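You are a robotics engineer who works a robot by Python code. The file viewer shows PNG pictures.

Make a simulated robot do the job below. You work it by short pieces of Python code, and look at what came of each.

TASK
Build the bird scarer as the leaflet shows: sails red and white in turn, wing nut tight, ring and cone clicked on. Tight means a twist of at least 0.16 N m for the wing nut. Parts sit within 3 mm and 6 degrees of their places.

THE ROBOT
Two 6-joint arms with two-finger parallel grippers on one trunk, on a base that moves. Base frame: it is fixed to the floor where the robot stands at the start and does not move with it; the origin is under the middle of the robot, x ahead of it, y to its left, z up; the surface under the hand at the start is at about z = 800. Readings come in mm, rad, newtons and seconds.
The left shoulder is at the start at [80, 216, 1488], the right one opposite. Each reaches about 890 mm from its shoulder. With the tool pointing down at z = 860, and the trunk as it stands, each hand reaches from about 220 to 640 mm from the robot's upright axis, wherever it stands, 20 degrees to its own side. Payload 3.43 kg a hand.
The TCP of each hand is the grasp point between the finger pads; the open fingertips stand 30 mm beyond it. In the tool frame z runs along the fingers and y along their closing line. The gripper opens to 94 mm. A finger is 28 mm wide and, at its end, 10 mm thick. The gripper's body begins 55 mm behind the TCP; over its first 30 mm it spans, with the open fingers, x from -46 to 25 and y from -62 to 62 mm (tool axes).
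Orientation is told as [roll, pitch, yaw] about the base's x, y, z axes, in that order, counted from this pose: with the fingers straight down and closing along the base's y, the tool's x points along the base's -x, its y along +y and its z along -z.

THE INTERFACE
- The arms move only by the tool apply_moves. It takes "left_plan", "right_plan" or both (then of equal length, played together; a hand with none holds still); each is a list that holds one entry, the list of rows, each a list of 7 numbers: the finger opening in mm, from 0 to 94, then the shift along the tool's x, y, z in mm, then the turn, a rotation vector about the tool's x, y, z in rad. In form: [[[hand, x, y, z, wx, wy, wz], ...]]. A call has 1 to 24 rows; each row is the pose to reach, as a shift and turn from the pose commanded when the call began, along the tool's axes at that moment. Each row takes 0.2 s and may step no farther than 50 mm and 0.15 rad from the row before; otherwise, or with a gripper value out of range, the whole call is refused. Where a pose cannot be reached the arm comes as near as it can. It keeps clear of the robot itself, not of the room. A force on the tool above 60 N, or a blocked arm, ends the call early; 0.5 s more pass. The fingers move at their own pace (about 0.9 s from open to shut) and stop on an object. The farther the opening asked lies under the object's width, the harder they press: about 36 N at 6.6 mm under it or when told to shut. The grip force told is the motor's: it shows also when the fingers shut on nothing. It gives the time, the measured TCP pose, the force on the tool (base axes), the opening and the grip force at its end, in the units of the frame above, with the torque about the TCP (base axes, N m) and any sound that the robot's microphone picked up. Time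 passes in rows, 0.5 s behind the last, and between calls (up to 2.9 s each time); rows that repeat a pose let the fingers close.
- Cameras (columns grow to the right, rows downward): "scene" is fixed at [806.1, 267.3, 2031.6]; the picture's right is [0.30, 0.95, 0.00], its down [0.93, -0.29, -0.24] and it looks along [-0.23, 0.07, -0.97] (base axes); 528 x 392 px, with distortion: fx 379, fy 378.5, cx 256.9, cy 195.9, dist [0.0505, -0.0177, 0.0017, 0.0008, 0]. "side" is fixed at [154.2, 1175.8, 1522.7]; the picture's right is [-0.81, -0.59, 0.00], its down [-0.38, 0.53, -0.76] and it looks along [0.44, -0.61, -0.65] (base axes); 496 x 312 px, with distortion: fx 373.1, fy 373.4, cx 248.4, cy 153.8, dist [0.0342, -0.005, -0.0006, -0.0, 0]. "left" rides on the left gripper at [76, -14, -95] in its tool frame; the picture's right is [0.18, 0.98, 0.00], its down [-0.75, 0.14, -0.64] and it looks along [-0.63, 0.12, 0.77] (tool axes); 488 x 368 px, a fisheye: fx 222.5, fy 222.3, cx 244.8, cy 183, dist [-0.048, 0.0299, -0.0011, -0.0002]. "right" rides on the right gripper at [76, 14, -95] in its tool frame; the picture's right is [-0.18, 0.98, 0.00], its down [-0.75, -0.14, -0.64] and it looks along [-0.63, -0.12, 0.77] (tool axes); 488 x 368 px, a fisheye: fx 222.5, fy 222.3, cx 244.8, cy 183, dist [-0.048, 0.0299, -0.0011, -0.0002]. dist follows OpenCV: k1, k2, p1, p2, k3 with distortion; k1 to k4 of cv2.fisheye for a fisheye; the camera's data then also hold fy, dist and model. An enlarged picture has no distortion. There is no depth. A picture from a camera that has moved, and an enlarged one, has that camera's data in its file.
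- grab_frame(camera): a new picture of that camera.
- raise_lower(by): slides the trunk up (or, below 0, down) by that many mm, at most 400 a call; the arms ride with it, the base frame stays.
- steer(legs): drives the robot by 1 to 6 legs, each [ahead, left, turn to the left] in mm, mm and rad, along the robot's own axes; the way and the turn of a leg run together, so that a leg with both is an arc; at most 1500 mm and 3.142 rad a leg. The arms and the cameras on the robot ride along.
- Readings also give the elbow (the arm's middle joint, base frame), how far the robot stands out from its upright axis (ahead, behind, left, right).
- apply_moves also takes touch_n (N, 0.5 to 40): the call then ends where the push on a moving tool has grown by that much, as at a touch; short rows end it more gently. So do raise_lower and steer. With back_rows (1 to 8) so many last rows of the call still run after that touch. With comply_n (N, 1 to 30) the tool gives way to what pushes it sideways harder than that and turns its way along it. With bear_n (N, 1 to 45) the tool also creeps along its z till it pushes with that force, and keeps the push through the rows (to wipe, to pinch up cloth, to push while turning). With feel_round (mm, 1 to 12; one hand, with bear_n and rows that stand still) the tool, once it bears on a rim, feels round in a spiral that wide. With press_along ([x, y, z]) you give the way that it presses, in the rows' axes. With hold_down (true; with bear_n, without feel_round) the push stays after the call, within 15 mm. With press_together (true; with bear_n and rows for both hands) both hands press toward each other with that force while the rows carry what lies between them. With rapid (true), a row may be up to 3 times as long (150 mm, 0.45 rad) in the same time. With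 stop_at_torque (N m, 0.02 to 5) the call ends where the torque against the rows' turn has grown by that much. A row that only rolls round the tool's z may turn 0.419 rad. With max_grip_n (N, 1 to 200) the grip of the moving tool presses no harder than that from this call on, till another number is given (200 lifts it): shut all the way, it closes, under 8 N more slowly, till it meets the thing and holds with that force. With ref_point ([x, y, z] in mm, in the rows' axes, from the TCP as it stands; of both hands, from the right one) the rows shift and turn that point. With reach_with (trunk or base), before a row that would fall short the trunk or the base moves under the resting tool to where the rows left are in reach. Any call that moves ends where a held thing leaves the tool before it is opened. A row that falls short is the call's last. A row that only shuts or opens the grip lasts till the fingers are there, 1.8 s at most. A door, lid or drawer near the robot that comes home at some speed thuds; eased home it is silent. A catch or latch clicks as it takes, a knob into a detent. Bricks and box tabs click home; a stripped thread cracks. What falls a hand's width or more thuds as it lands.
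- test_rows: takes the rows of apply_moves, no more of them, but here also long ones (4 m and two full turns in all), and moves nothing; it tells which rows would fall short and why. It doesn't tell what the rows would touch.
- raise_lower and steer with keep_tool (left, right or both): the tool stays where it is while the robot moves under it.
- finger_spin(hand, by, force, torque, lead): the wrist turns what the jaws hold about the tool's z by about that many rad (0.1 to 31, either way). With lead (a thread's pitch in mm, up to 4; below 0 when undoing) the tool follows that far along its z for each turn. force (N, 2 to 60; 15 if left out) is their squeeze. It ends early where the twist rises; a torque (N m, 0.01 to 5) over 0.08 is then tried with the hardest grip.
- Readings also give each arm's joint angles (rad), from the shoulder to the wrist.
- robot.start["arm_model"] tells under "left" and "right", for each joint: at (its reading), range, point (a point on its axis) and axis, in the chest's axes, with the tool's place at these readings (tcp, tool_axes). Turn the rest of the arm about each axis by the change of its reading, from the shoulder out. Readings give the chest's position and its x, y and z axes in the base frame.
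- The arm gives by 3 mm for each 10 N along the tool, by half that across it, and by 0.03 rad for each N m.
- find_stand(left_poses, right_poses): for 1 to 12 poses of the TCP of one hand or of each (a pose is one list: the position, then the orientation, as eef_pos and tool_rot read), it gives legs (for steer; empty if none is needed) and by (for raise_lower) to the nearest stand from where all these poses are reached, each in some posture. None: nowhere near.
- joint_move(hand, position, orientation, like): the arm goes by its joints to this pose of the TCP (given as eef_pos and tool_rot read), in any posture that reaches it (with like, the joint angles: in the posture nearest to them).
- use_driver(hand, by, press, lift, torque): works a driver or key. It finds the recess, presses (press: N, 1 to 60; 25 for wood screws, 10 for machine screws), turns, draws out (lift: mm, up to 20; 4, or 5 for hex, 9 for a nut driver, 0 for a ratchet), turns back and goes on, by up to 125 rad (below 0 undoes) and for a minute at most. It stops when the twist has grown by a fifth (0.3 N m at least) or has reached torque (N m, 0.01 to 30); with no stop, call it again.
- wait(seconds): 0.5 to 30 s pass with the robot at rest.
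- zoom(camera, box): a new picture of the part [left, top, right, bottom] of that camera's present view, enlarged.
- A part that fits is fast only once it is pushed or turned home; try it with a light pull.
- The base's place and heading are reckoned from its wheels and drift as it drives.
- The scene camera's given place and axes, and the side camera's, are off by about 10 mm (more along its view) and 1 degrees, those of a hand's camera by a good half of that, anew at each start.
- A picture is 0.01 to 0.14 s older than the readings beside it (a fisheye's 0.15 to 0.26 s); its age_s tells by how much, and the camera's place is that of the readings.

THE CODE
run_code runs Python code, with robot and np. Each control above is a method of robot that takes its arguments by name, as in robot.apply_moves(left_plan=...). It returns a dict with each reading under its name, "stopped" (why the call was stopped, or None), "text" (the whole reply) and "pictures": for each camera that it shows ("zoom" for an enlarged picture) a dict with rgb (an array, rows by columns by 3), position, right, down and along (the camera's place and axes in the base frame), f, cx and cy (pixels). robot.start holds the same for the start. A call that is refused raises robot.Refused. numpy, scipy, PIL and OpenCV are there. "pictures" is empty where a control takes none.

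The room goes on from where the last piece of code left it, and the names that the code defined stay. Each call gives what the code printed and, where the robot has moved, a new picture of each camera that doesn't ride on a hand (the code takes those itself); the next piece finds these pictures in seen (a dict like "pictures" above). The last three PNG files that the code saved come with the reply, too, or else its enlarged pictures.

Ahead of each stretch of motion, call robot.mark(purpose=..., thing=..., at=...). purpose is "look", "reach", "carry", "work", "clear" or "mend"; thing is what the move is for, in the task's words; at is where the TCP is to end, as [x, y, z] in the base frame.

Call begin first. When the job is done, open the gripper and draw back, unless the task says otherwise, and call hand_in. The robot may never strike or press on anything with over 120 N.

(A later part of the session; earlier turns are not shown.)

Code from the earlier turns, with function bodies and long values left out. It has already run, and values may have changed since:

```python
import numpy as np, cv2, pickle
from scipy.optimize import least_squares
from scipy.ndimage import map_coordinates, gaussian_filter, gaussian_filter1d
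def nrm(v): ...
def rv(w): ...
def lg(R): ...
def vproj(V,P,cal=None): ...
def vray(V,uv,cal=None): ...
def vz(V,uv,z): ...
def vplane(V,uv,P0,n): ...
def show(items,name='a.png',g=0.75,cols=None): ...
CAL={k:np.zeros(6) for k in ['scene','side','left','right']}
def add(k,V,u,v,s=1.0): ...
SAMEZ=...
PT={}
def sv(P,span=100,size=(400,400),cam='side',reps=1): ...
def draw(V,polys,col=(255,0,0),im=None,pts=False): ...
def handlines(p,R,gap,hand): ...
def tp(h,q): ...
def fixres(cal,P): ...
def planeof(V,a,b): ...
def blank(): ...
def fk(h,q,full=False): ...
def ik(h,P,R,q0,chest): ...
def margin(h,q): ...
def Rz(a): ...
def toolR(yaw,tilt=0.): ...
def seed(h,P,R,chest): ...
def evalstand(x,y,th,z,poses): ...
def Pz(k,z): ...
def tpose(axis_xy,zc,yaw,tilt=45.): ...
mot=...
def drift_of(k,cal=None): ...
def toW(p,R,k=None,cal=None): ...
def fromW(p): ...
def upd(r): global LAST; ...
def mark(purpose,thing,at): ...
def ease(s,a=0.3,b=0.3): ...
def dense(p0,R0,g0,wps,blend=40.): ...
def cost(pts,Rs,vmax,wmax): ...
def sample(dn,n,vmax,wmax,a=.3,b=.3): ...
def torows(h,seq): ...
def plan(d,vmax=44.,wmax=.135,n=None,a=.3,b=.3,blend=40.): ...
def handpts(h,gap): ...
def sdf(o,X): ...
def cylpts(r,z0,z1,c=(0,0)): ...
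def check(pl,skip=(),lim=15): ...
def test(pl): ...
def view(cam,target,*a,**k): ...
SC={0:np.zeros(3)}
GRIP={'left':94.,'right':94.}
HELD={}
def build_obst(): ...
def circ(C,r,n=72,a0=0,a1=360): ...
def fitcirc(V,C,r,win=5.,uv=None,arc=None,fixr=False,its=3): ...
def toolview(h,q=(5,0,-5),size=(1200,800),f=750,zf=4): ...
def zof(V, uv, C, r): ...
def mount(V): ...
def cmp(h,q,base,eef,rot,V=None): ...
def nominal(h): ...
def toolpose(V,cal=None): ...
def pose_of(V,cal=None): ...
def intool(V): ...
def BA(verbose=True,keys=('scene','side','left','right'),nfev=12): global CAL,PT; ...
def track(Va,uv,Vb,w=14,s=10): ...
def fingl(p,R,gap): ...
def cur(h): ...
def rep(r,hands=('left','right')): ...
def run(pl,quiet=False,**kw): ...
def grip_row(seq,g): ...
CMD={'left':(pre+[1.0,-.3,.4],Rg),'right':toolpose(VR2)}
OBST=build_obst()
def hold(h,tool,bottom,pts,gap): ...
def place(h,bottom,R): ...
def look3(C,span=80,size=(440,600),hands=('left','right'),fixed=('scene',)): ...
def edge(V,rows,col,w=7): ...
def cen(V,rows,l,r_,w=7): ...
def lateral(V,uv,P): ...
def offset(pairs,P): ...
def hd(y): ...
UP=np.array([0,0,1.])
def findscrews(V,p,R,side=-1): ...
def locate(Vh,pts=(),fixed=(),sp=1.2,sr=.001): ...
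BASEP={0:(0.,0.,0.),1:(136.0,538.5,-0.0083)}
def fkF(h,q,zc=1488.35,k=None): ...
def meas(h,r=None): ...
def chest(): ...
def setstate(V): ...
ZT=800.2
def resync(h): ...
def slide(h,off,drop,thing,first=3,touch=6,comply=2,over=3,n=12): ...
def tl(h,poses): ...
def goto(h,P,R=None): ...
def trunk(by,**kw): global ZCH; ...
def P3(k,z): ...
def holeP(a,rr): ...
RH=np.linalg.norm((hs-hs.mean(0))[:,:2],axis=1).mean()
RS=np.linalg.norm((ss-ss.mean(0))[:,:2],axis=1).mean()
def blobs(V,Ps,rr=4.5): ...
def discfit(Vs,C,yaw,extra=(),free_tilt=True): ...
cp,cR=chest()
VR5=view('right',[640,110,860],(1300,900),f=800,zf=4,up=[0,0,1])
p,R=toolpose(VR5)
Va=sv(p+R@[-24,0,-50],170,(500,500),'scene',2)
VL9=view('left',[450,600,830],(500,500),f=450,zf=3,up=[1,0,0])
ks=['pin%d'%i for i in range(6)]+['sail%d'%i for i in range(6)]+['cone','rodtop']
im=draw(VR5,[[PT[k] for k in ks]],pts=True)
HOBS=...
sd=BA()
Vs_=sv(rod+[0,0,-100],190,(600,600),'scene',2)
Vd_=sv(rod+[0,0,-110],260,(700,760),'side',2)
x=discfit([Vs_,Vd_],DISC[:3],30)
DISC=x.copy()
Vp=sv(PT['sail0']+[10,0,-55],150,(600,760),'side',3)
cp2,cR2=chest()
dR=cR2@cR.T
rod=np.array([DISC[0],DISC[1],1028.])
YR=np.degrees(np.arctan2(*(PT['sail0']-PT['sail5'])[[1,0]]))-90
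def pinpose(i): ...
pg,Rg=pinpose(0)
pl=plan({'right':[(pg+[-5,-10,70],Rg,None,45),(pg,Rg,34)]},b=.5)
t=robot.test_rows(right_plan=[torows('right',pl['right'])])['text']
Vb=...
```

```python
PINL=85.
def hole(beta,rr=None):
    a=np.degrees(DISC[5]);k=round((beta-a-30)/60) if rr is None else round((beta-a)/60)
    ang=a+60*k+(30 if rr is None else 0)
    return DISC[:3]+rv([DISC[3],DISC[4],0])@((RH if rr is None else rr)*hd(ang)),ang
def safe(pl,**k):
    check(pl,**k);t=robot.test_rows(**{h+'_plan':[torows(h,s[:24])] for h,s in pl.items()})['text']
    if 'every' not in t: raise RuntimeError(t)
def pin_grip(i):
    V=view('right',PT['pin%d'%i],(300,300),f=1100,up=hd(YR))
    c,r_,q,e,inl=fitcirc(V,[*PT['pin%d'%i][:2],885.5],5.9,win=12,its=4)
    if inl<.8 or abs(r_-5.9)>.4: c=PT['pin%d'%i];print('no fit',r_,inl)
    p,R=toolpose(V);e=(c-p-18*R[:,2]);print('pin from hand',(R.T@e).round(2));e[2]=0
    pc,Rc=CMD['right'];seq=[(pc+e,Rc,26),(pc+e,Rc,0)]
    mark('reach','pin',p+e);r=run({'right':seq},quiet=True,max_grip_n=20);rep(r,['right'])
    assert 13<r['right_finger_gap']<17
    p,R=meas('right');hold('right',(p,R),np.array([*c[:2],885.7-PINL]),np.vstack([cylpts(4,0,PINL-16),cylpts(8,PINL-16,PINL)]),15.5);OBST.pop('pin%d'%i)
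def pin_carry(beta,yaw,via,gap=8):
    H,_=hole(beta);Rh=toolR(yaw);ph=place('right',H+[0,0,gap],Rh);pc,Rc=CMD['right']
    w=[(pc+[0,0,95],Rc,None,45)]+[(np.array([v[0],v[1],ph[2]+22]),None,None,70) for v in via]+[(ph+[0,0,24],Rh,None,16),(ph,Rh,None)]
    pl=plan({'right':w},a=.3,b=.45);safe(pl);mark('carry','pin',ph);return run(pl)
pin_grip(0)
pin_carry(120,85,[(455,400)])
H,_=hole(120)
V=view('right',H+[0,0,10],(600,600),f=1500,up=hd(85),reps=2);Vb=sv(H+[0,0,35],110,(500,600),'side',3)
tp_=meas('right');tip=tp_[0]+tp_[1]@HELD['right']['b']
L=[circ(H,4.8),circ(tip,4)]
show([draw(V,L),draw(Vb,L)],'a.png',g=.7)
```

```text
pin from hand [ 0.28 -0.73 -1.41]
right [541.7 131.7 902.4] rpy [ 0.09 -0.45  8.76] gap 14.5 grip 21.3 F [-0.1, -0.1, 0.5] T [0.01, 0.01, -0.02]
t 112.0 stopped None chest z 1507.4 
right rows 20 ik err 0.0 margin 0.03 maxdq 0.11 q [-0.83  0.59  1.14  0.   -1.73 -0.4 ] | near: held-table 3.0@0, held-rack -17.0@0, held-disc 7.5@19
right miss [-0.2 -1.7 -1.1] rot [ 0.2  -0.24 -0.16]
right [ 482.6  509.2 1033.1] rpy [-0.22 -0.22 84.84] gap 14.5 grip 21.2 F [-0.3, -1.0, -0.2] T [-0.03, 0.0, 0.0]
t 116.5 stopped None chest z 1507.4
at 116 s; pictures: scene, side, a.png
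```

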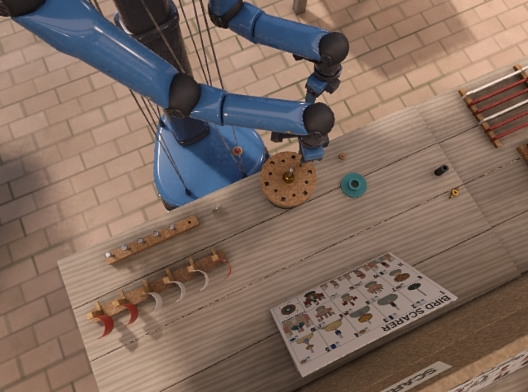

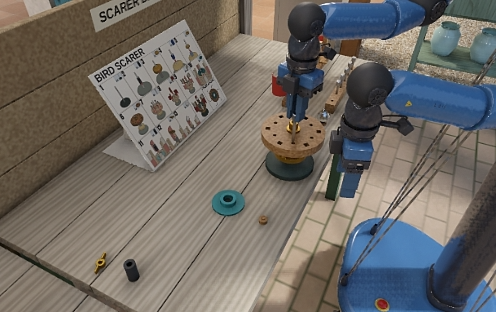

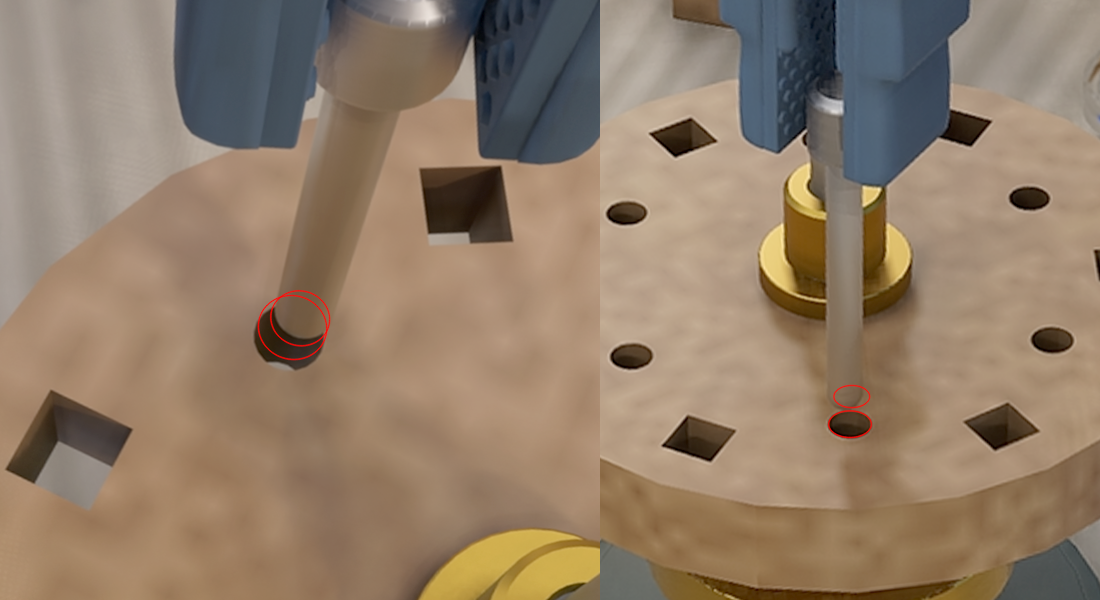

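```python
V1=view('right',DISC[:3]+[-15,10,0],(900,800),f=1100,up=hd(85));V1['name']='V1'
Ps=np.array([hole(60*i)[0] for i in range(6)])
for Vx,s in((Vs_,.4),(Vd_,.4),(V1,.7)):
    b=blobs(Vx,Ps,4.8);print([i for i,_,_ in b])
    for i,q,_ in b:
        if not(Vx is V1 and i==2): add('h%d'%i,Vx,*q,s)
c,r_,q,e,inl=fitcirc(V,H,4.8,win=4,uv=(289,337),arc=(150,380),fixr=True);print(q,e,inl);V['name']='Vh';add('h2',V,*q,1.2)
SAMEZ.append(['h%d'%i for i in range(6)])
sd=BA();print(toolpose(V)[0]-meas('right')[0],CAL['s%d'%V['st']])
x=discfit([Vs_,Vd_],DISC[:3],30);DISC=x.copy();H,_=hole(120)
def axisplane(V,a,b,rad,ts=(.15,.85),w=6):
    """plane through the camera and a round bar's axis, from its two outlines between points a and b"""
    im=gaussian_filter(V['rgb'].astype(float)**.6,(1,1,0));qa,qb=vproj(V,[a,b]);t=nrm(qb-qa);n=np.array([t[1],-t[0]]);o=pose_of(V)[1];mid=[];wd=[]
    T=np.linspace(*ts,16)
    for tt in T:
        P=a+(b-a)*tt;q=vproj(V,P)[0];rp=V['f']*rad/np.linalg.norm(P-o);e=[]
        s=np.arange(-rp-w-2,rp+w+2.01,.25)
        pr=np.mean([np.stack([map_coordinates(im[...,c],((q+k*t)[:,None]+n[:,None]*s)[::-1],order=1,mode='nearest') for c in range(3)],-1) for k in range(-4,5)],0)
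        g=np.linalg.norm(gaussian_filter1d(pr,2,axis=0,order=1),axis=1)**.5
        sh=np.arange(-w,w+.01,.25);sc=np.interp(sh-rp,s,g)+np.interp(sh+rp,s,g);mid.append(sc)
    mid=np.array(mid);best=None
    for s0 in sh:
        for s1 in sh:
            v=sum(np.interp(s0+(s1-s0)*k/15,sh,mid[k]) for k in range(16))
            if best is None or v>best[0]: best=(v,s0,s1)
    q0=vproj(V,a+(b-a)*ts[0])[0]+n*best[1];q1=vproj(V,a+(b-a)*ts[1])[0]+n*best[2]
    o,d=vray(V,[q0,q1]);return o,nrm(np.cross(d[0],d[1])),best[1:]
p,R=toolpose(V);b0=p+R@HELD['right']['b'];u=R@HELD['right']['up']
pl1=axisplane(V,b0,b0+55*u,3.9,w=10);pl2=axisplane(Vb,b0,b0+62*u,3.9,w=10);print(pl1[2],pl2[2])
def atz(z): return np.linalg.solve([pl1[1],pl2[1],UP],[pl1[1]@pl1[0],pl2[1]@pl2[0],z])
print('tip',atz(b0[2])-H,'head',atz(b0[2]+70)-H,'model',b0-H)
for z in (0,1,2): print(z,fitcirc(V,b0+[0,0,z],3.9,win=4,uv=(304,311),arc=(200,330),fixr=True)[0]-H)
blank()
```

```text
[0, 1, 2, 3, 4, 5]
[0, 1, 2, 3, 4]
[0, 1, 3, 4, 5]
[288.5  337.32] 0.2741447483447221 0.9333333333333333
scene [  2.77  -3.68  12.01   5.94   1.06 -25.56] sd [1.1 1.4 0.9 1.2 0.9 1. ]
side [  3.59   3.39 -14.37   0.36   8.25  -4.31] sd [1.3 1.  1.  0.9 1.1 0.9]
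left [ 0.76 -3.33 -2.96 -0.04  4.8   6.48] sd [0.1 0.3 0.4 1.4 1.1 1. ]
right [ 5.35 -6.07  6.35 -1.08 -2.1  -2.3 ] sd [0.1 0.3 0.4 1.2 0.9 0.9]
d1 [ -2.91 -12.75  -0.87] sd [0.7 0.6 1. ]
d2 [-4.5  -5.37  3.25] sd [0.6 0.6 1.3]
scA [ 24.34  21.53 -64.32] sd [0.2 0.1 0.4]
scB [ 24.3   39.28 -64.27] sd [0.2 0.1 0.4]
tip [13.65  0.73 29.42] sd [0.2 0.2 0.4]
rms 0.54
  big ('sail0', 'vD2') [-2.5 -0.7]
[0.01 0.38 0.66] [ 0.01  0.38  0.66  0.   -0.   -0.  ]
[[(0, 4.8), (1, 4.75), (2, 4.75), (3, 4.8), (4, 4.83), (5, 4.81)], [(0, 4.85), (1, 4.83), (2, 4.82), (3, 4.81), (5, 4.8)]]
centre-rod [  -0.05   -0.14 -103.47] z 924.53 tilt [-0.03  0.1 ] yaw 30.10 rms 0.11
(np.float64(-2.0), np.float64(-4.25)) (np.float64(2.75), np.float64(3.5))
tip [1.16 0.23 7.51] head [ 1.14  0.41 77.51] model [ 0.75 -0.26  7.51]
0 [1.37 0.71 7.51]
1 [1.23 0.34 8.51]
2 [ 1.1  -0.03  9.51]
at 116 s; pictures: z.png
```

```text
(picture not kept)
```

```python
PINL=84.3
def pin_insert(off,gapz):
    drop=gapz+PINL-16.3
    d=slide('right',off,drop,'pin',first=min(4,gapz-2),touch=4,comply=None,over=2,n=5);return d>drop-3
def pin_next(beta,i,via):
    H,_=hole(beta);HELD['right']=None;OBST['p@%d'%beta]=('cyl',H,8,924,941)
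    p,R=CMD['right'];mark('clear','pin',p+[0,0,50]);run({'right':[(p,R,30)]},quiet=True)
    pg,Rg=pinpose(i)
    pl=plan({'right':[(p+[0,0,62],R,None,35)]+[(np.array([v[0],v[1],p[2]+62]),None,None,70) for v in via]+[(pg+[0,8,75],Rg,None,45),(pg+[0,0,1.3],Rg,34)]},b=.4);safe(pl,lim=12)
    mark('reach','pin',pg);return run(pl)
ok=pin_insert([1.2,.3],8.5)
Vb=sv(H+[0,0,5],110,(500,500),'side',2);V=view('right',H+[0,0,10],(500,500),f=900,up=hd(85))
show([V,Vb],'a.png',g=.7)
if ok: pin_next(120,1,[(455,400)])
```

```text
right miss [-0.5  0.2  0.1] rot [ 0.1  -0.18 -0.24]
right [481.2 510.8 955.8] rpy [-0.17 -0.12 84.76] gap 14.5 grip 21.4 F [-0.4, -0.6, 0.9] T [-0.01, -0.01, -0.03]
t 120.6 stopped stopped in row 6 (right hand): the force on the tool changed by as much as was asked; the commanded pose now lies on the row's line, as far along as the tool got chest z 1507.4 
went down 77.3 of 76.5
right rows 20 ik err 0.0 margin 0.13 maxdq 0.17 q [ 0.08 -0.07  1.65 -0.   -1.58  0.03] | near: fing-disc 2.0@0, fing-p@120 6.8@0, fing-rod 3.3@4, fing-pin1 7.8@17
right miss [ 0.4  0.1 -0.3] rot [-0.22 -0.33  0.25]
right [549.9  83.5 904.8] rpy [-0.27 -0.3   9.06] gap 33.6 grip 0.0 F [0.1, -0.2, 0.1] T [-0.01, 0.01, -0.01]
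t 125.7 stopped None chest z 1507.4
at 126 s; pictures: scene, side, a.png
```

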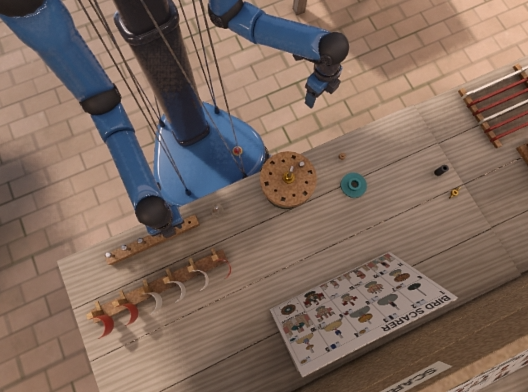

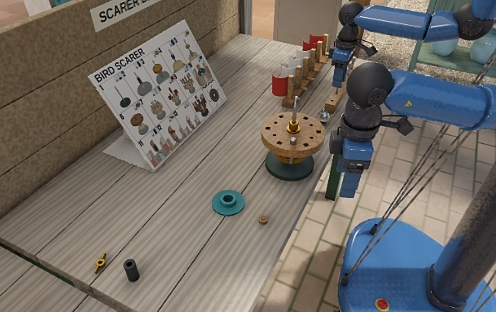

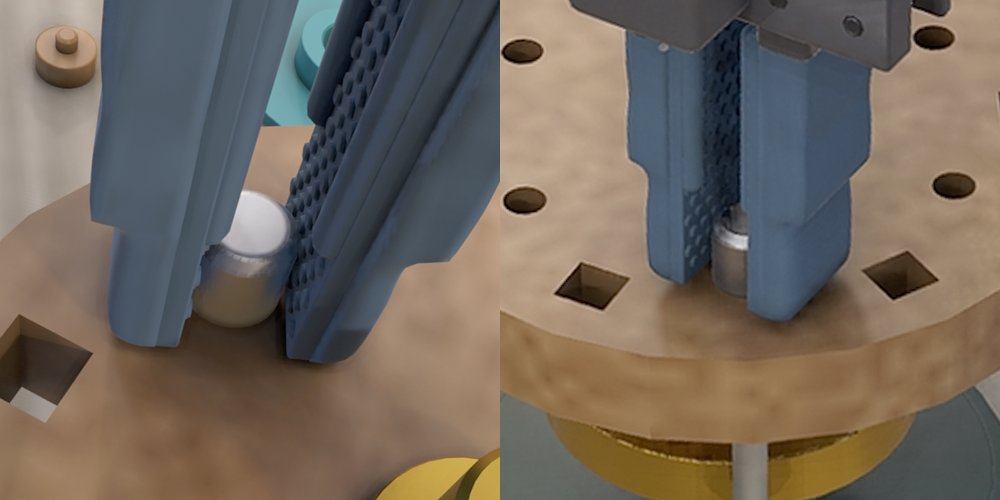

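```python
src=mot[mot.index('def check('):mot.index('def run(')].replace("    for h,seq in pl.items():\n","    out={}\n    for h,seq in pl.items():\n",1).replace("            pp,Rp=p,R\n","            pp,Rp=p,R\n        out.update(best)\n")+"    return out\n";exec(src)
def safe(pl,rodmin=8,**k):
    b=check(pl,**k)
    for (a,o),(d,i) in b.items():
        if (o=='rod' and d<rodmin) or (d<1 and i>2 and o not in('rack','srack')): raise RuntimeError('near %s %s %.1f'%(a,o,d))
    t=robot.test_rows(**{h+'_plan':[torows(h,s[:24])] for h,s in pl.items()})['text']
    if 'every' not in t: raise RuntimeError(t)
FILLED=[120]
def rdisc():
    global DISC
    Vs=sv(rod+[0,0,-100],170,(560,560),'scene',2);Vd=sv(rod+[0,0,-103],180,(600,420),'side',2)
    C=DISC.copy();idx=[i for i in range(6) if 60*i not in FILLED]
    ob=[(V,[(idx[j],q) for j,q,_ in blobs(V,[hole(60*i)[0] for i in idx],4.8)]) for V in(Vs,Vd)]
    def res(x):
        r=[(vproj(V,np.array([x[0],x[1],C[2]])+RH*hd(np.degrees(x[2])+60*i-30))[0]-q)/.4 for V,o in ob for i,q in o]
        return np.concatenate(r+[(x[:2]-C[:2])/.7,[(x[2]-C[5])/.1]])
    so=least_squares(res,C[[0,1,5]],x_scale=[1,1,.01],loss='soft_l1');DISC[[0,1,5]]=so.x
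    print('disc',(DISC[:2]-rod[:2]).round(2),'yaw %.2f'%np.degrees(DISC[5]),'n',[len(o) for V,o in ob],'rms %.2f'%np.sqrt(np.mean(so.fun**2)));return Vs,Vd
def pin_look(beta,yaw):
    H,_=hole(beta)
    V=view('right',H+[0,0,14],(500,560),f=1400,up=hd(yaw),reps=2);Vb=sv(H+[0,0,35],110,(500,560),'side',3)
    # the hand's error against the disc, from the near rim of the hole
    c,_,q,e,inl=fitcirc(V,H,4.8,win=9,arc=(yaw+100,yaw+260),fixr=True,its=4);dh=c-H
    p,R=toolpose(V);b0=p+R@HELD['right']['b'];u=R@HELD['right']['up']
    t=fitcirc(V,b0,3.9,win=9,arc=(yaw+110,yaw+250),fixr=True,its=4)
    o,n,s=axisplane(V,b0,b0+55*u,3.9,w=10);n2=nrm(n[:2])
    print('hole seen',dh.round(2),inl,'| tip-hole model',(b0-c).round(2),'arc',(t[0]-c).round(2),t[4],'| axis px',s,'tip off plane %.2f'%(n@(t[0]-o)))
    try:
        o2,m,s2=axisplane(Vb,b0,b0+45*u,3.9,w=10);m2=nrm(m[:2]);print('side lateral',(m@(o2-np.array([*H[:2],b0[2]]))).round(2),'hand says',(m[:2]@(t[0]-c)[:2]).round(2),s2)
    except Exception as e: print(e)
    show([draw(V,[circ(c,4.8),circ(t[0],3.9)]),draw(Vb,[circ(H,4.8),circ(t[0]-dh,3.9)])],'a.png',g=.7)
    return (t[0]-c)[:2],b0[2]-H[2]
rdisc();pin_grip(1);pin_carry(60,40,[(600,420)]);off,gz=pin_look(60,40)
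```

```text
disc [-0.03  0.04] yaw 29.54 n [5, 4] rms 0.43
no fit 5.83011234213104 0.7166666666666667
pin from hand [0.46 0.06 0.87]
right [549.6  83.7 904.7] rpy [ 0.19 -0.52  9.  ] gap 14.9 grip 17.2 F [-0.6, -0.9, 1.4] T [0.0, 0.0, -0.05]
t 127.3 stopped None chest z 1507.4 
right rows 20 ik err 0.0 margin 0.08 maxdq 0.12 q [-0.74  0.69  0.96  0.   -1.65  0.3 ] | near: held-table 2.7@0, held-rack -17.0@0, held-disc 7.4@19
right miss [-3.5  0.4 -0.1] rot [ 0.25 -0.36 -0.19]
right [ 535.1  511.5 1035.7] rpy [-0.04 -0.44 39.81] gap 14.9 grip 16.8 F [-0.9, 0.5, -0.3] T [-0.01, 0.02, -0.02]
t 131.7 stopped None chest z 1507.4 
hole seen [-1.51  0.53  0.  ] 0.8777777777777778 | tip-hole model [-1.38  0.3   7.87] arc [-1.25  0.81  7.87] 1.0 | axis px (np.float64(3.0), np.float64(5.0)) tip off plane -0.01
side lateral 1.4 hand says 0.68 (np.float64(3.0), np.float64(2.75))
at 132 s; pictures: scene, side, a.png
```

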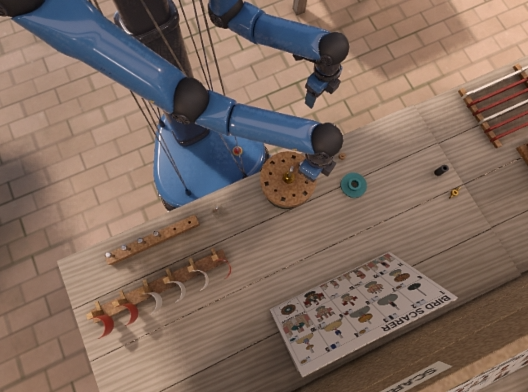

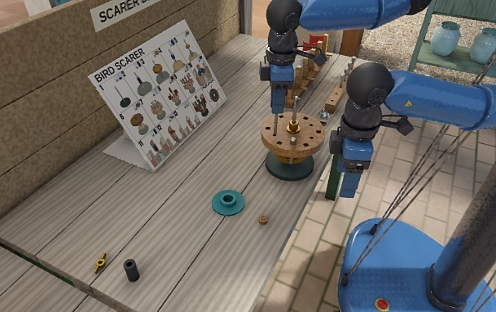

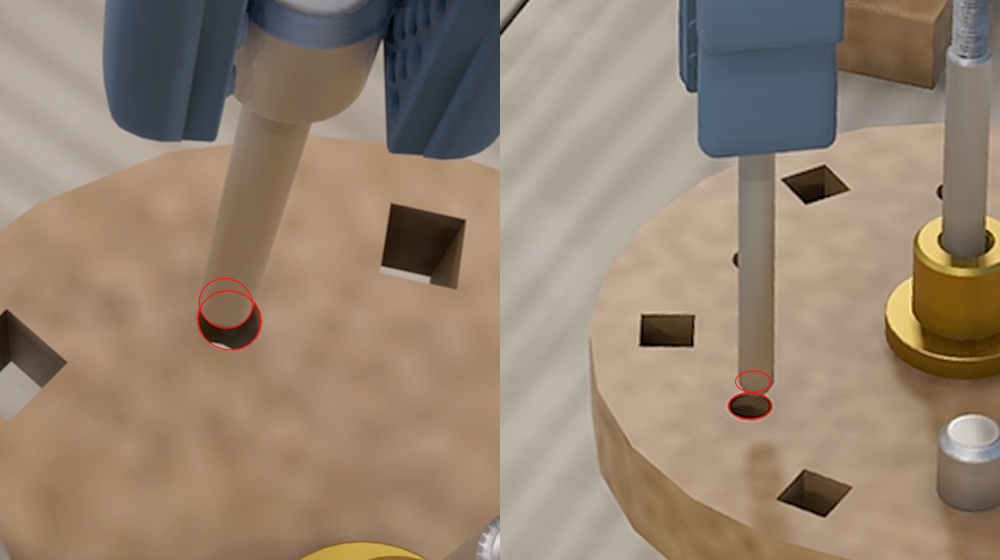

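```python
def pin_look(beta,yaw):
    H,_=hole(beta)
    V=view('right',H+[0,0,14],(400,480),f=1300,up=hd(yaw),reps=2);Vb=sv(H+[0,0,30],90,(400,480),'side',3)
    c,_,q,e,inl=fitcirc(V,H,4.8,win=11,arc=(yaw+100,yaw+260),fixr=True,its=4);dh=c-H
    p,R=toolpose(V);b0=p+R@HELD['right']['b'];u=R@HELD['right']['up']
    t=fitcirc(V,b0,3.9,win=9,arc=(yaw+110,yaw+250),fixr=True,its=4)
    o,n,s=axisplane(V,b0,b0+55*u,3.9,w=10);e0=(t[0]-c)[:2];cz=np.array([*c[:2],b0[2]])
    A=[n[:2]/.15,hd(yaw)[:2]/.6];b=[n@(o-cz)/.15,(hd(yaw)[:2]@e0-.4)/.6]
    o2,m,s2=axisplane(Vb,b0-dh,b0-dh+45*u,3.9,w=10);sl=m@(o2-np.array([*H[:2],b0[2]]))
    if abs(s2[0]-s2[1])<3 and abs(sl-m[:2]@e0)<1.3: A.append(m[:2]/.25);b.append(sl/.25)
    else: print('side not used')
    off=np.linalg.lstsq(np.array(A),np.array(b),rcond=None)[0]
    print('hole seen',dh.round(2),round(inl,2),'model',(b0-c).round(2),'arc',e0.round(2),round(t[4],2),'px',np.array(s),np.array(s2),'side %.2f hand %.2f'%(sl,m[:2]@e0),'=> off',off.round(2))
    tipP=np.array([*(H[:2]+off),b0[2]])
    show([draw(V,[circ(c,4.8),circ(tipP+dh,3.9)]),draw(Vb,[circ(H,4.8),circ(tipP,3.9)])],'a.png',g=.7)
    return off,b0[2]-H[2]
if pin_insert([-1.8,.5],8):
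    FILLED.append(60);pin_next(60,2,[(610,440)]);rdisc();pin_grip(2);pin_carry(180,15,[(440,370)]);off,gz=pin_look(180,15)
```

```text
right miss [-1.7 -0.9  1.8] rot [ 0.25 -0.36 -0.25]
right [538.8 509.7 959.6] rpy [-0.04 -0.44 39.75] gap 14.9 grip 17.5 F [-0.8, 0.8, 0.1] T [0.01, 0.02, 0.0]
t 135.5 stopped None chest z 1507.4 
went down 76.1 of 76.0
right rows 22 ik err 0.0 margin 0.17 maxdq 0.15 q [ 0.23 -0.06  1.64 -0.   -1.58 -0.12] | near: fing-disc 3.9@0, fing-p@60 6.3@0, fing-pin2 7.8@19
right miss [-0.4 -0.8  0.7] rot [ 0.3  -0.28  0.14]
right [557.   33.3 905.8] rpy [ 0.26 -0.33  8.95] gap 33.1 grip 0.2 F [-0.1, 0.3, 0.2] T [-0.01, -0.03, -0.01]
t 140.7 stopped None chest z 1507.4 
disc [-0.01  0.26] yaw 29.37 n [4, 3] rms 0.62
pin from hand [0.62 0.47 2.29]
right [556.4  34.  906.1] rpy [ 0.26 -0.27  8.95] gap 15.0 grip 17.8 F [-0.3, -0.6, 0.4] T [-0.02, 0.06, -0.05]
t 142.4 stopped None chest z 1507.4 
right rows 21 ik err 4.3 margin 0.00 maxdq 0.13 q [-0.83  0.41  1.44  0.   -1.85  0.83] | near: held-table 1.2@0, held-rack -16.6@0, held-disc 7.6@20
right miss [-0.8 -0.7 -0.3] rot [ 0.1  -0.06 -0.38]
right [ 453.6  462.6 1037. ] rpy [ 0.09 -0.08 14.62] gap 15.0 grip 17.7 F [0.2, 0.7, -0.1] T [0.02, 0.0, 0.02]
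t 146.9 stopped None chest z 1507.4 
hole seen [-0.53  0.4   0.  ] 1.0 model [-0.15 -0.89  7.68] arc [ 0.85 -0.26] 1.0 px [4.  5.5] [2.75 3.25] side -0.11 hand -0.68 => off [ 0.28 -0.29]
at 147 s; pictures: scene, side, a.png
```

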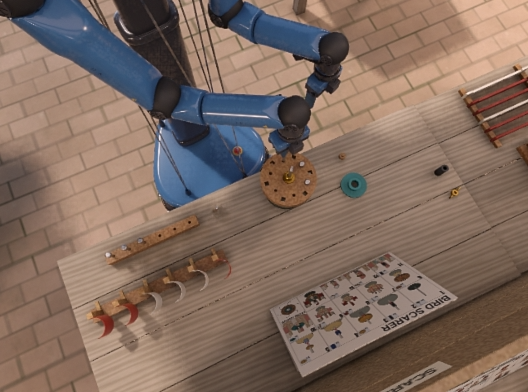

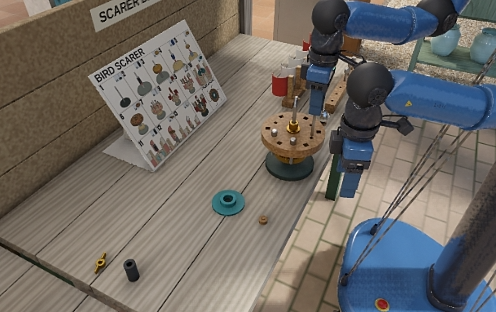

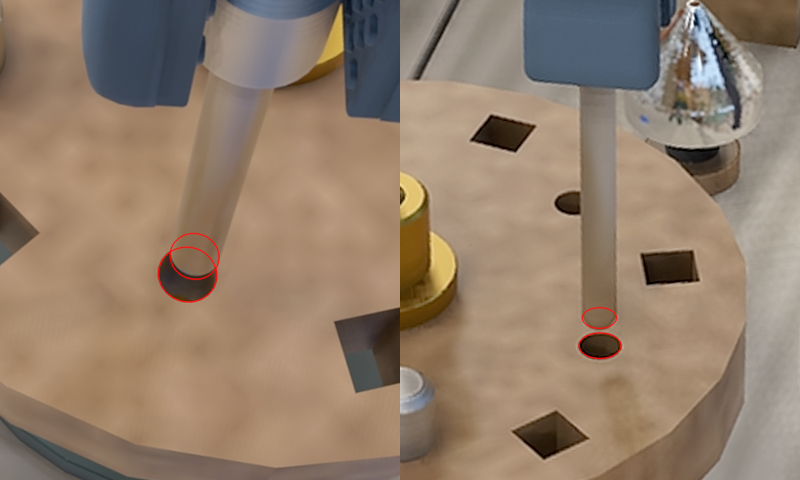

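```python
def pin_next(beta,i,via,out=(0,0),rodmin=8):
    H,_=hole(beta);HELD['right']=None;OBST['p@%d'%beta]=('cyl',H,8,924,941)
    p,R=CMD['right'];GRIP['right']=30;pg,Rg=pinpose(i)
    pl=plan({'right':[(p+[out[0],out[1],55],R,None,35)]+[(np.array([v[0],v[1],p[2]+55]),None,None,70) for v in via]+[(pg+[0,8,75],Rg,None,45),(pg+[0,0,.5],Rg,34)]},b=.4);safe(pl,lim=12,rodmin=rodmin)
    mark('clear','pin',p+[0,0,50]);run({'right':[(p,R,30)]},quiet=True)
    mark('reach','pin',pg);return run(pl)
def pin_carry(beta,yaw,via,gap=8):
    H,_=hole(beta);Rh=toolR(yaw);ph=place('right',H+[0,0,gap],Rh);pc,Rc=CMD['right']
    w=[(pc+[0,0,88],Rc,None,42)]+[(np.array([v[0],v[1],ph[2]+12]),None,None,70) for v in via]+[(ph+[0,0,22],Rh,None,15),(ph,Rh,None)]
    pl=plan({'right':w},a=.3,b=.45);safe(pl);mark('carry','pin',ph);return run(pl)
if pin_insert(off,gz+.5):
    FILLED.append(180);pin_next(180,3,[(440,370)],out=(-12,0),rodmin=3);rdisc();pin_grip(3);pin_carry(0,9,[(580,360)]);off,gz=pin_look(0,9)
```

```text
right miss [-0.6  0.1  2. ] rot [ 0.1  -0.19  0.01]
right [453.5 463.7 961.2] rpy [ 0.05 -0.21 15.01] gap 15.0 grip 18.0 F [-0.4, -0.4, -1.3] T [0.03, 0.01, 0.01]
t 151.4 stopped stopped in row 6 (right hand): the force on the tool changed by as much as was asked; the commanded pose now lies on the row's line, as far along as the tool got chest z 1507.4 
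went down 75.8 of 76.2
right rows 21 ik err 0.0 margin 0.11 maxdq 0.13 q [ 0.37 -0.03  1.61 -0.   -1.58 -0.27] | near: fing-disc 7.3@0, fing-p@180 5.6@1, body-rod 3.9@0, fing-pin3 7.7@18
right miss [ 0.5 -1.1  0.9] rot [ 0.02  0.05 -0.09]
right [565.7 -16.1 905.2] rpy [0.03 0.05 8.71] gap 34.3 grip 0.1 F [-0.3, -0.2, -0.5] T [-0.03, -0.02, -0.03]
t 156.6 stopped None chest z 1507.4 
disc [-0.28  0.48] yaw 28.91 n [3, 2] rms 0.85
no fit 5.916713279693552 0.6583333333333333
pin from hand [0.36 1.16 1.18]
right [565.3 -14.1 904.7] rpy [-0.2  -0.36  8.71] gap 14.9 grip 17.7 F [0.4, -0.2, 0.1] T [0.04, -0.01, -0.02]
t 158.2 stopped None chest z 1507.4 
right rows 21 ik err 0.0 margin 0.07 maxdq 0.12 q [-0.65  0.6   1.12  0.   -1.72  0.75] | near: held-table 1.9@0, held-rack -16.6@1, held-disc 7.4@20
right miss [-0.9  0.3  2.3] rot [-0.15 -0.39 -0.23]
right [ 565.7  462.1 1038.1] rpy [-0.21 -0.36  8.77] gap 14.9 grip 17.7 F [-0.1, -0.1, -0.9] T [0.0, 0.0, 0.0]
t 162.6 stopped None chest z 1507.4 
hole seen [-1.08  0.77  0.  ] 0.9 model [ 0.87 -0.68 10.32] arc [ 1.81 -0.76] 1.0 px [0.25 5.25] [0.   1.25] side -0.34 hand -1.17 => off [ 0.97 -0.8 ]
at 163 s; pictures: scene, side, a.png
```

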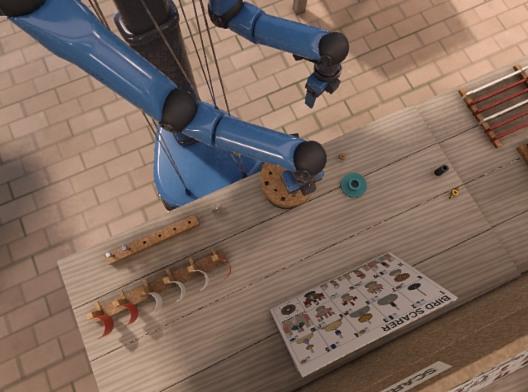

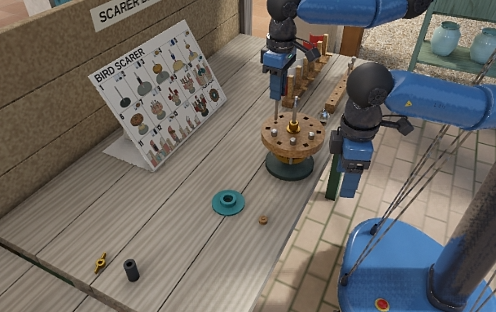

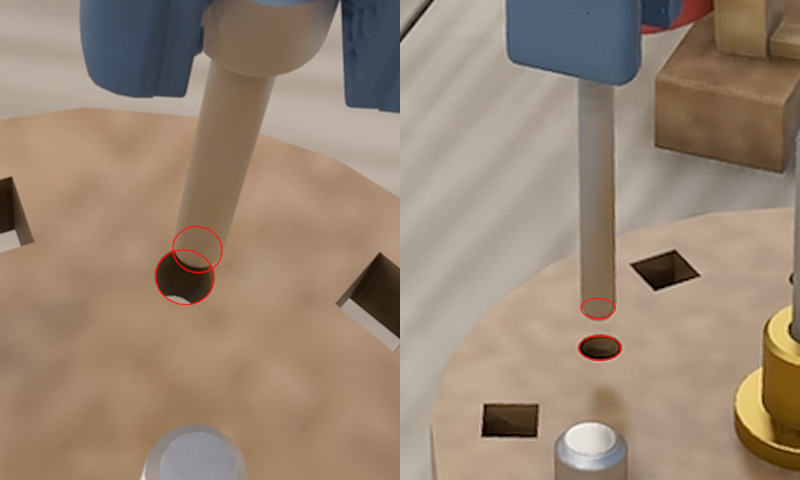

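```python
if pin_insert(off,gz+.5):
    FILLED.append(0);pin_next(0,4,[(590,360)]);rdisc();pin_grip(4);pin_carry(240,30,[(495,320)]);off,gz=pin_look(240,30)
```

```text
right miss [ 0.2 -2.1  3.9] rot [-0.1  -0.42 -0.24]
right [565.8 460.4 958.8] rpy [-0.17 -0.4   8.76] gap 14.9 grip 17.0 F [1.1, -0.2, 1.5] T [0.04, 0.03, 0.01]
t 166.6 stopped None chest z 1507.5 
went down 79.2 of 78.8
right rows 22 ik err 0.0 margin 0.16 maxdq 0.12 q [ 0.51  0.01  1.56 -0.   -1.57 -0.4 ] | near: fing-disc 1.1@0, fing-p@0 5.5@0, fing-pin4 7.7@19
right miss [0.4 0.  0.3] rot [-0.12 -0.5   0.02]
right [573.2 -64.7 904.6] rpy [-0.19 -0.48  8.83] gap 33.1 grip 0.2 F [-0.6, -0.5, -0.2] T [0.0, 0.02, 0.01]
t 172.1 stopped None chest z 1507.4 
disc [-0.17  0.33] yaw 28.29 n [2, 1] rms 0.88
no fit 6.023456157882347 0.7583333333333333
pin from hand [0.59 0.09 0.53]
right [572.3 -65.2 904.5] rpy [-0.19 -0.48  8.89] gap 14.9 grip 17.8 F [-0.8, 0.0, 0.8] T [0.0, 0.02, 0.0]
t 173.8 stopped None chest z 1507.4 
right rows 22 ik err 0.0 margin 0.01 maxdq 0.13 q [-0.73  0.33  1.56  0.   -1.89  0.46] | near: held-table 2.0@0, held-rack -17.0@0, held-disc 7.6@21
right miss [-1.9 -0.5 -1.3] rot [-0.1  -0.26 -0.06]
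right [ 479.1  413.3 1034.5] rpy [-0.22 -0.18 29.94] gap 14.9 grip 17.8 F [-0.2, -0.1, -1.5] T [0.03, -0.04, 0.03]
t 178.5 stopped None chest z 1507.4 
hole seen [-1.43 -0.26  0.  ] 0.92 model [ 0.   -0.45  6.75] arc [1.33 0.2 ] 1.0 px [1.5  1.25] [1.75 2.25] side -0.19 hand -1.30 => off [ 0.36 -0.09]
at 179 s; pictures: scene, side, a.png
```

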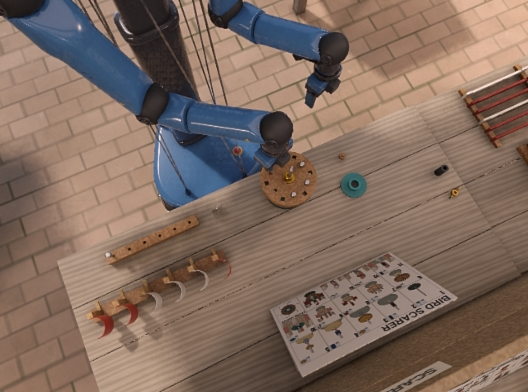

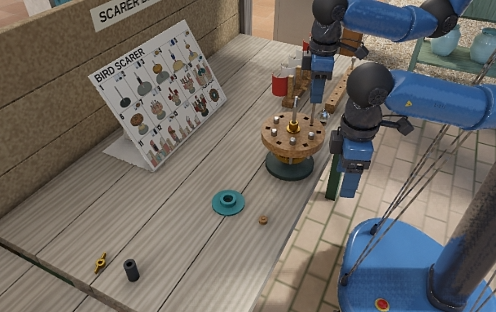

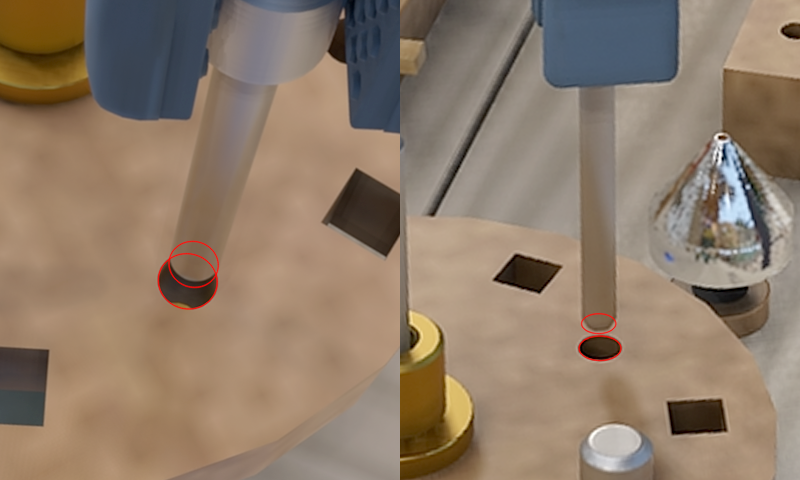

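```python
if pin_insert(off+[.4,0],gz+.5):
    FILLED.append(240);pin_next(240,5,[(480,320)],out=(-8,-12),rodmin=2.5);rdisc();pin_grip(5);pin_carry(300,-20,[(545,320)]);off,gz=pin_look(300,-20)
```

```text
right miss [-0.  -0.8  1.7] rot [ 0.05 -0.24 -0.16]
right [480.3 413.1 960.2] rpy [-0.07 -0.24 29.84] gap 14.9 grip 17.5 F [-0.4, -0.7, -1.2] T [0.0, 0.01, 0.0]
t 182.2 stopped None chest z 1507.4 
went down 74.3 of 75.2
right rows 22 ik err 0.0 margin 0.11 maxdq 0.13 q [ 0.63  0.08  1.49 -0.   -1.56 -0.53] | near: fing-disc 4.6@0, fing-p@240 5.4@1, body-rod 4.9@0, fing-pin5 7.7@19
right miss [-0.7 -0.4  0.2] rot [-0.02 -0.55  0.2 ]
right [ 579.8 -114.5  904.5] rpy [-0.1  -0.54  9.  ] gap 32.8 grip 0.2 F [0.5, -0.3, -1.3] T [-0.03, 0.03, 0.0]
t 188.1 stopped None chest z 1507.4 
disc [-0.03  0.06] yaw 28.51 n [1, 0] rms 0.20
pin from hand [-0.29 -0.84  1.04]
right [ 579.7 -115.5  904.7] rpy [-0.09 -0.41  9.  ] gap 14.9 grip 17.1 F [0.0, 0.9, 1.1] T [0.0, 0.01, 0.0]
t 189.6 stopped None chest z 1507.4 
right rows 23 ik err 0.0 margin 0.04 maxdq 0.16 q [-0.64  0.42  1.42  0.   -1.84  1.24] | near: held-table 1.8@0, held-rack -17.0@0, held-disc 7.5@22
right miss [ 0.5 -0.7  1.3] rot [-0.15 -0.38  0.02]
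right [ 537.1  411.5 1037. ] rpy [ -0.01  -0.4  -19.98] gap 14.9 grip 17.7 F [0.4, 0.1, -0.4] T [0.03, 0.01, -0.03]
t 194.5 stopped None chest z 1507.4 
hole seen [-0.   0.9  0. ] 0.89 model [ 1.16 -1.87  9.28] arc [ 1.83 -1.86] 1.0 px [2.5 2.5] [3.25 4.75] side -0.83 hand -0.77 => off [ 1.74 -1.76]
at 195 s; pictures: scene, side, a.png
```

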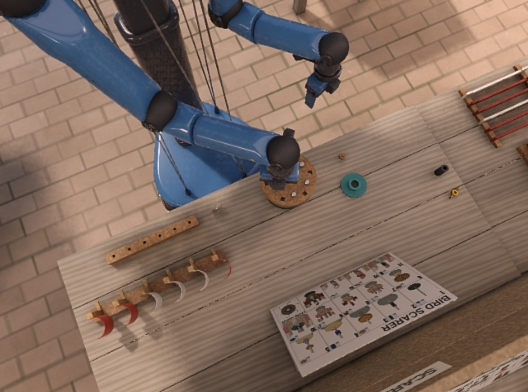

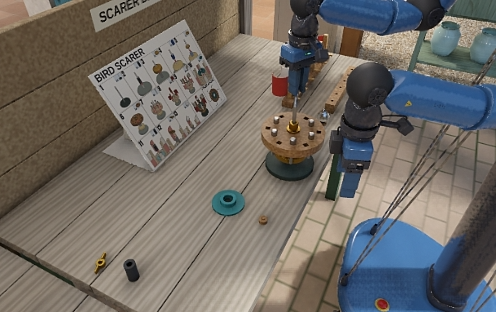

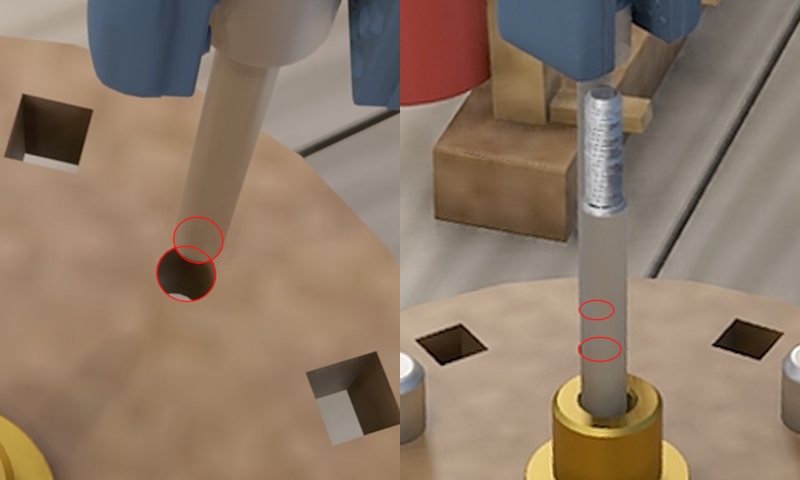

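```python
ok=pin_insert([1.15,-1.7],gz+.5);print(ok)
Va=sv(PT['sail0']+[5,-35,-30],170,(850,850),'scene',3)
Vb=sv(PT['sail1']+[5,0,-50],150,(600,850),'side',3)
show([Va,Vb],'a.png',g=.7)
```

```text
right miss [-0.1  0.   4.3] rot [ 0.23 -0.55  0.11]
right [535.4 413.9 960.3] rpy [  0.4   -0.44 -19.89] gap 14.9 grip 17.6 F [-0.1, -1.1, 1.7] T [-0.02, 0.0, -0.04]
t 198.7 stopped stopped in row 6 (right hand): the force on the tool changed by as much as was asked; the commanded pose now lies on the row's line, as far along as the tool got chest z 1507.4 
went down 76.7 of 77.8
True
at 199 s; pictures: scene, side, a.png
```

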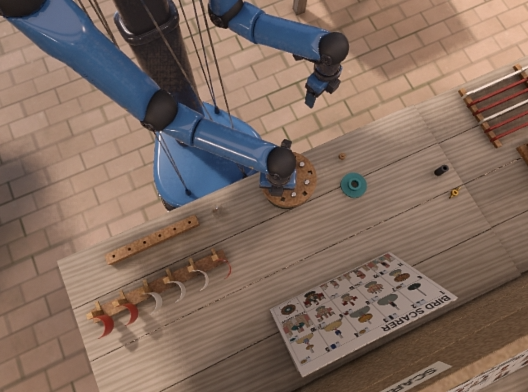

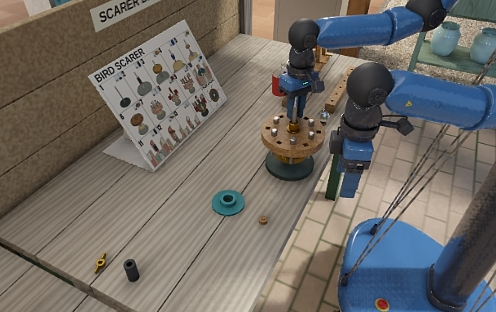

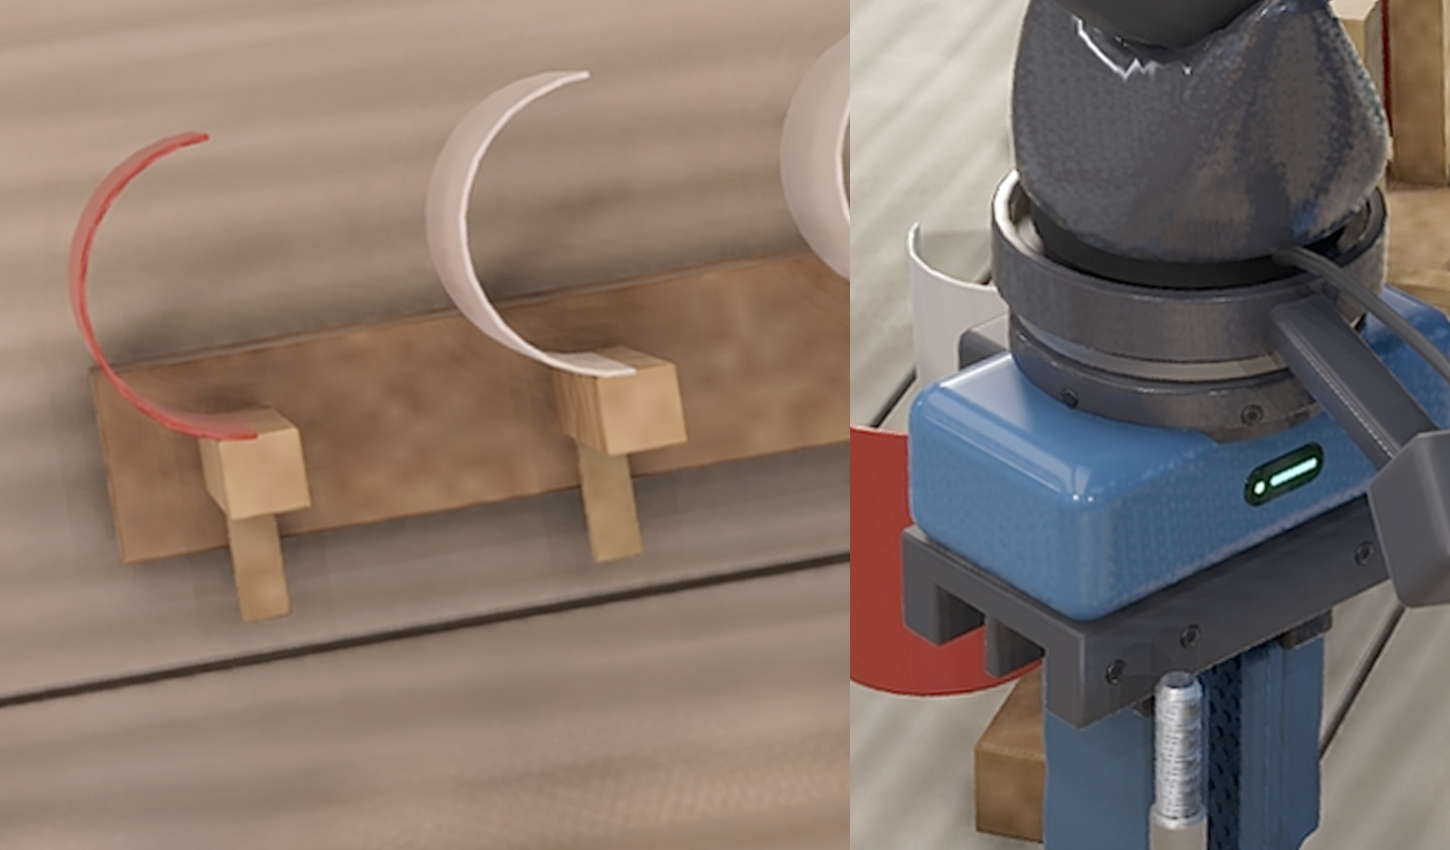

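```python
Rk=Rz(np.radians(YR))
c4=vz(Va,[(217,442),(297,428),(310,506),(229,519)],908.9);c0=c4.mean(0);print(c0,PT['sail0'],(c4-c0)@Rk)
print('vane',(vz(Va,[(256,436),(200,432),(140,402),(103,360),(86,280),(110,200),(160,152),(208,137)],908.9)-c0)@Rk)
print('rack top',zof(Vp,(1075-700,509),PT['sail0'],10.5),vplane(Vp,[(345,507),(250,538),(470,498),(470,520),(200,486)],c0+8*Rk[:,1],Rk[:,1]).round(1))
print('foot',(vz(Va,[(242,621),(289,613)],829.5)-c0)@Rk)
c4b=vz(Va,[(595,376),(674,362),(687,442),(607,455)],908.9);print(c4b.mean(0),PT['sail1'])
Vq=view('right',hole(-30,RS)[0],(500,500),f=2200,up=hd(-30));Vq2=view('right',hole(270,RS)[0],(500,500),f=2200,up=hd(270))
def sqr(C,ang,h):
    return np.array([C+h*(a*hd(ang)+b*hd(ang+90)) for a,b in((1,1),(1,-1),(-1,-1),(-1,1),(1,1))])
show([draw(Vq,[sqr(*hole(-30,RS),6.4)]),draw(Vq2,[sqr(*hole(270,RS),6.4)])],'a.png')
```

```text
[678.24 187.73 908.9 ] [679.49 188.12 908.96] [[ 7.61  7.92  0.  ]
 [ 7.76 -7.87  0.  ]
 [-7.73 -8.01  0.  ]
 [-7.64  7.97  0.  ]]
vane [[ 7.52  0.25  0.  ]
 [10.07 10.87  0.  ]
 [17.75 21.43  0.  ]
 [26.97 27.21  0.  ]
 [42.82 27.98  0.  ]
 [57.35 20.96  0.  ]
 [64.96  9.97  0.  ]
 [66.35  0.36  0.  ]]
rack top 820.114671626921 [[672.7 195.  825.2]
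 [697.9 198.9 810.5]
 [640.3 190.  834.8]
 [640.2 189.9 828.4]
 [711.1 200.9 823.2]]
foot [[-39.37   4.61 -79.4 ]
 [-39.34  -5.35 -79.4 ]]
[690.18 113.73 908.9 ] [690.66 113.82 908.98]
at 199 s; pictures: a.png
```

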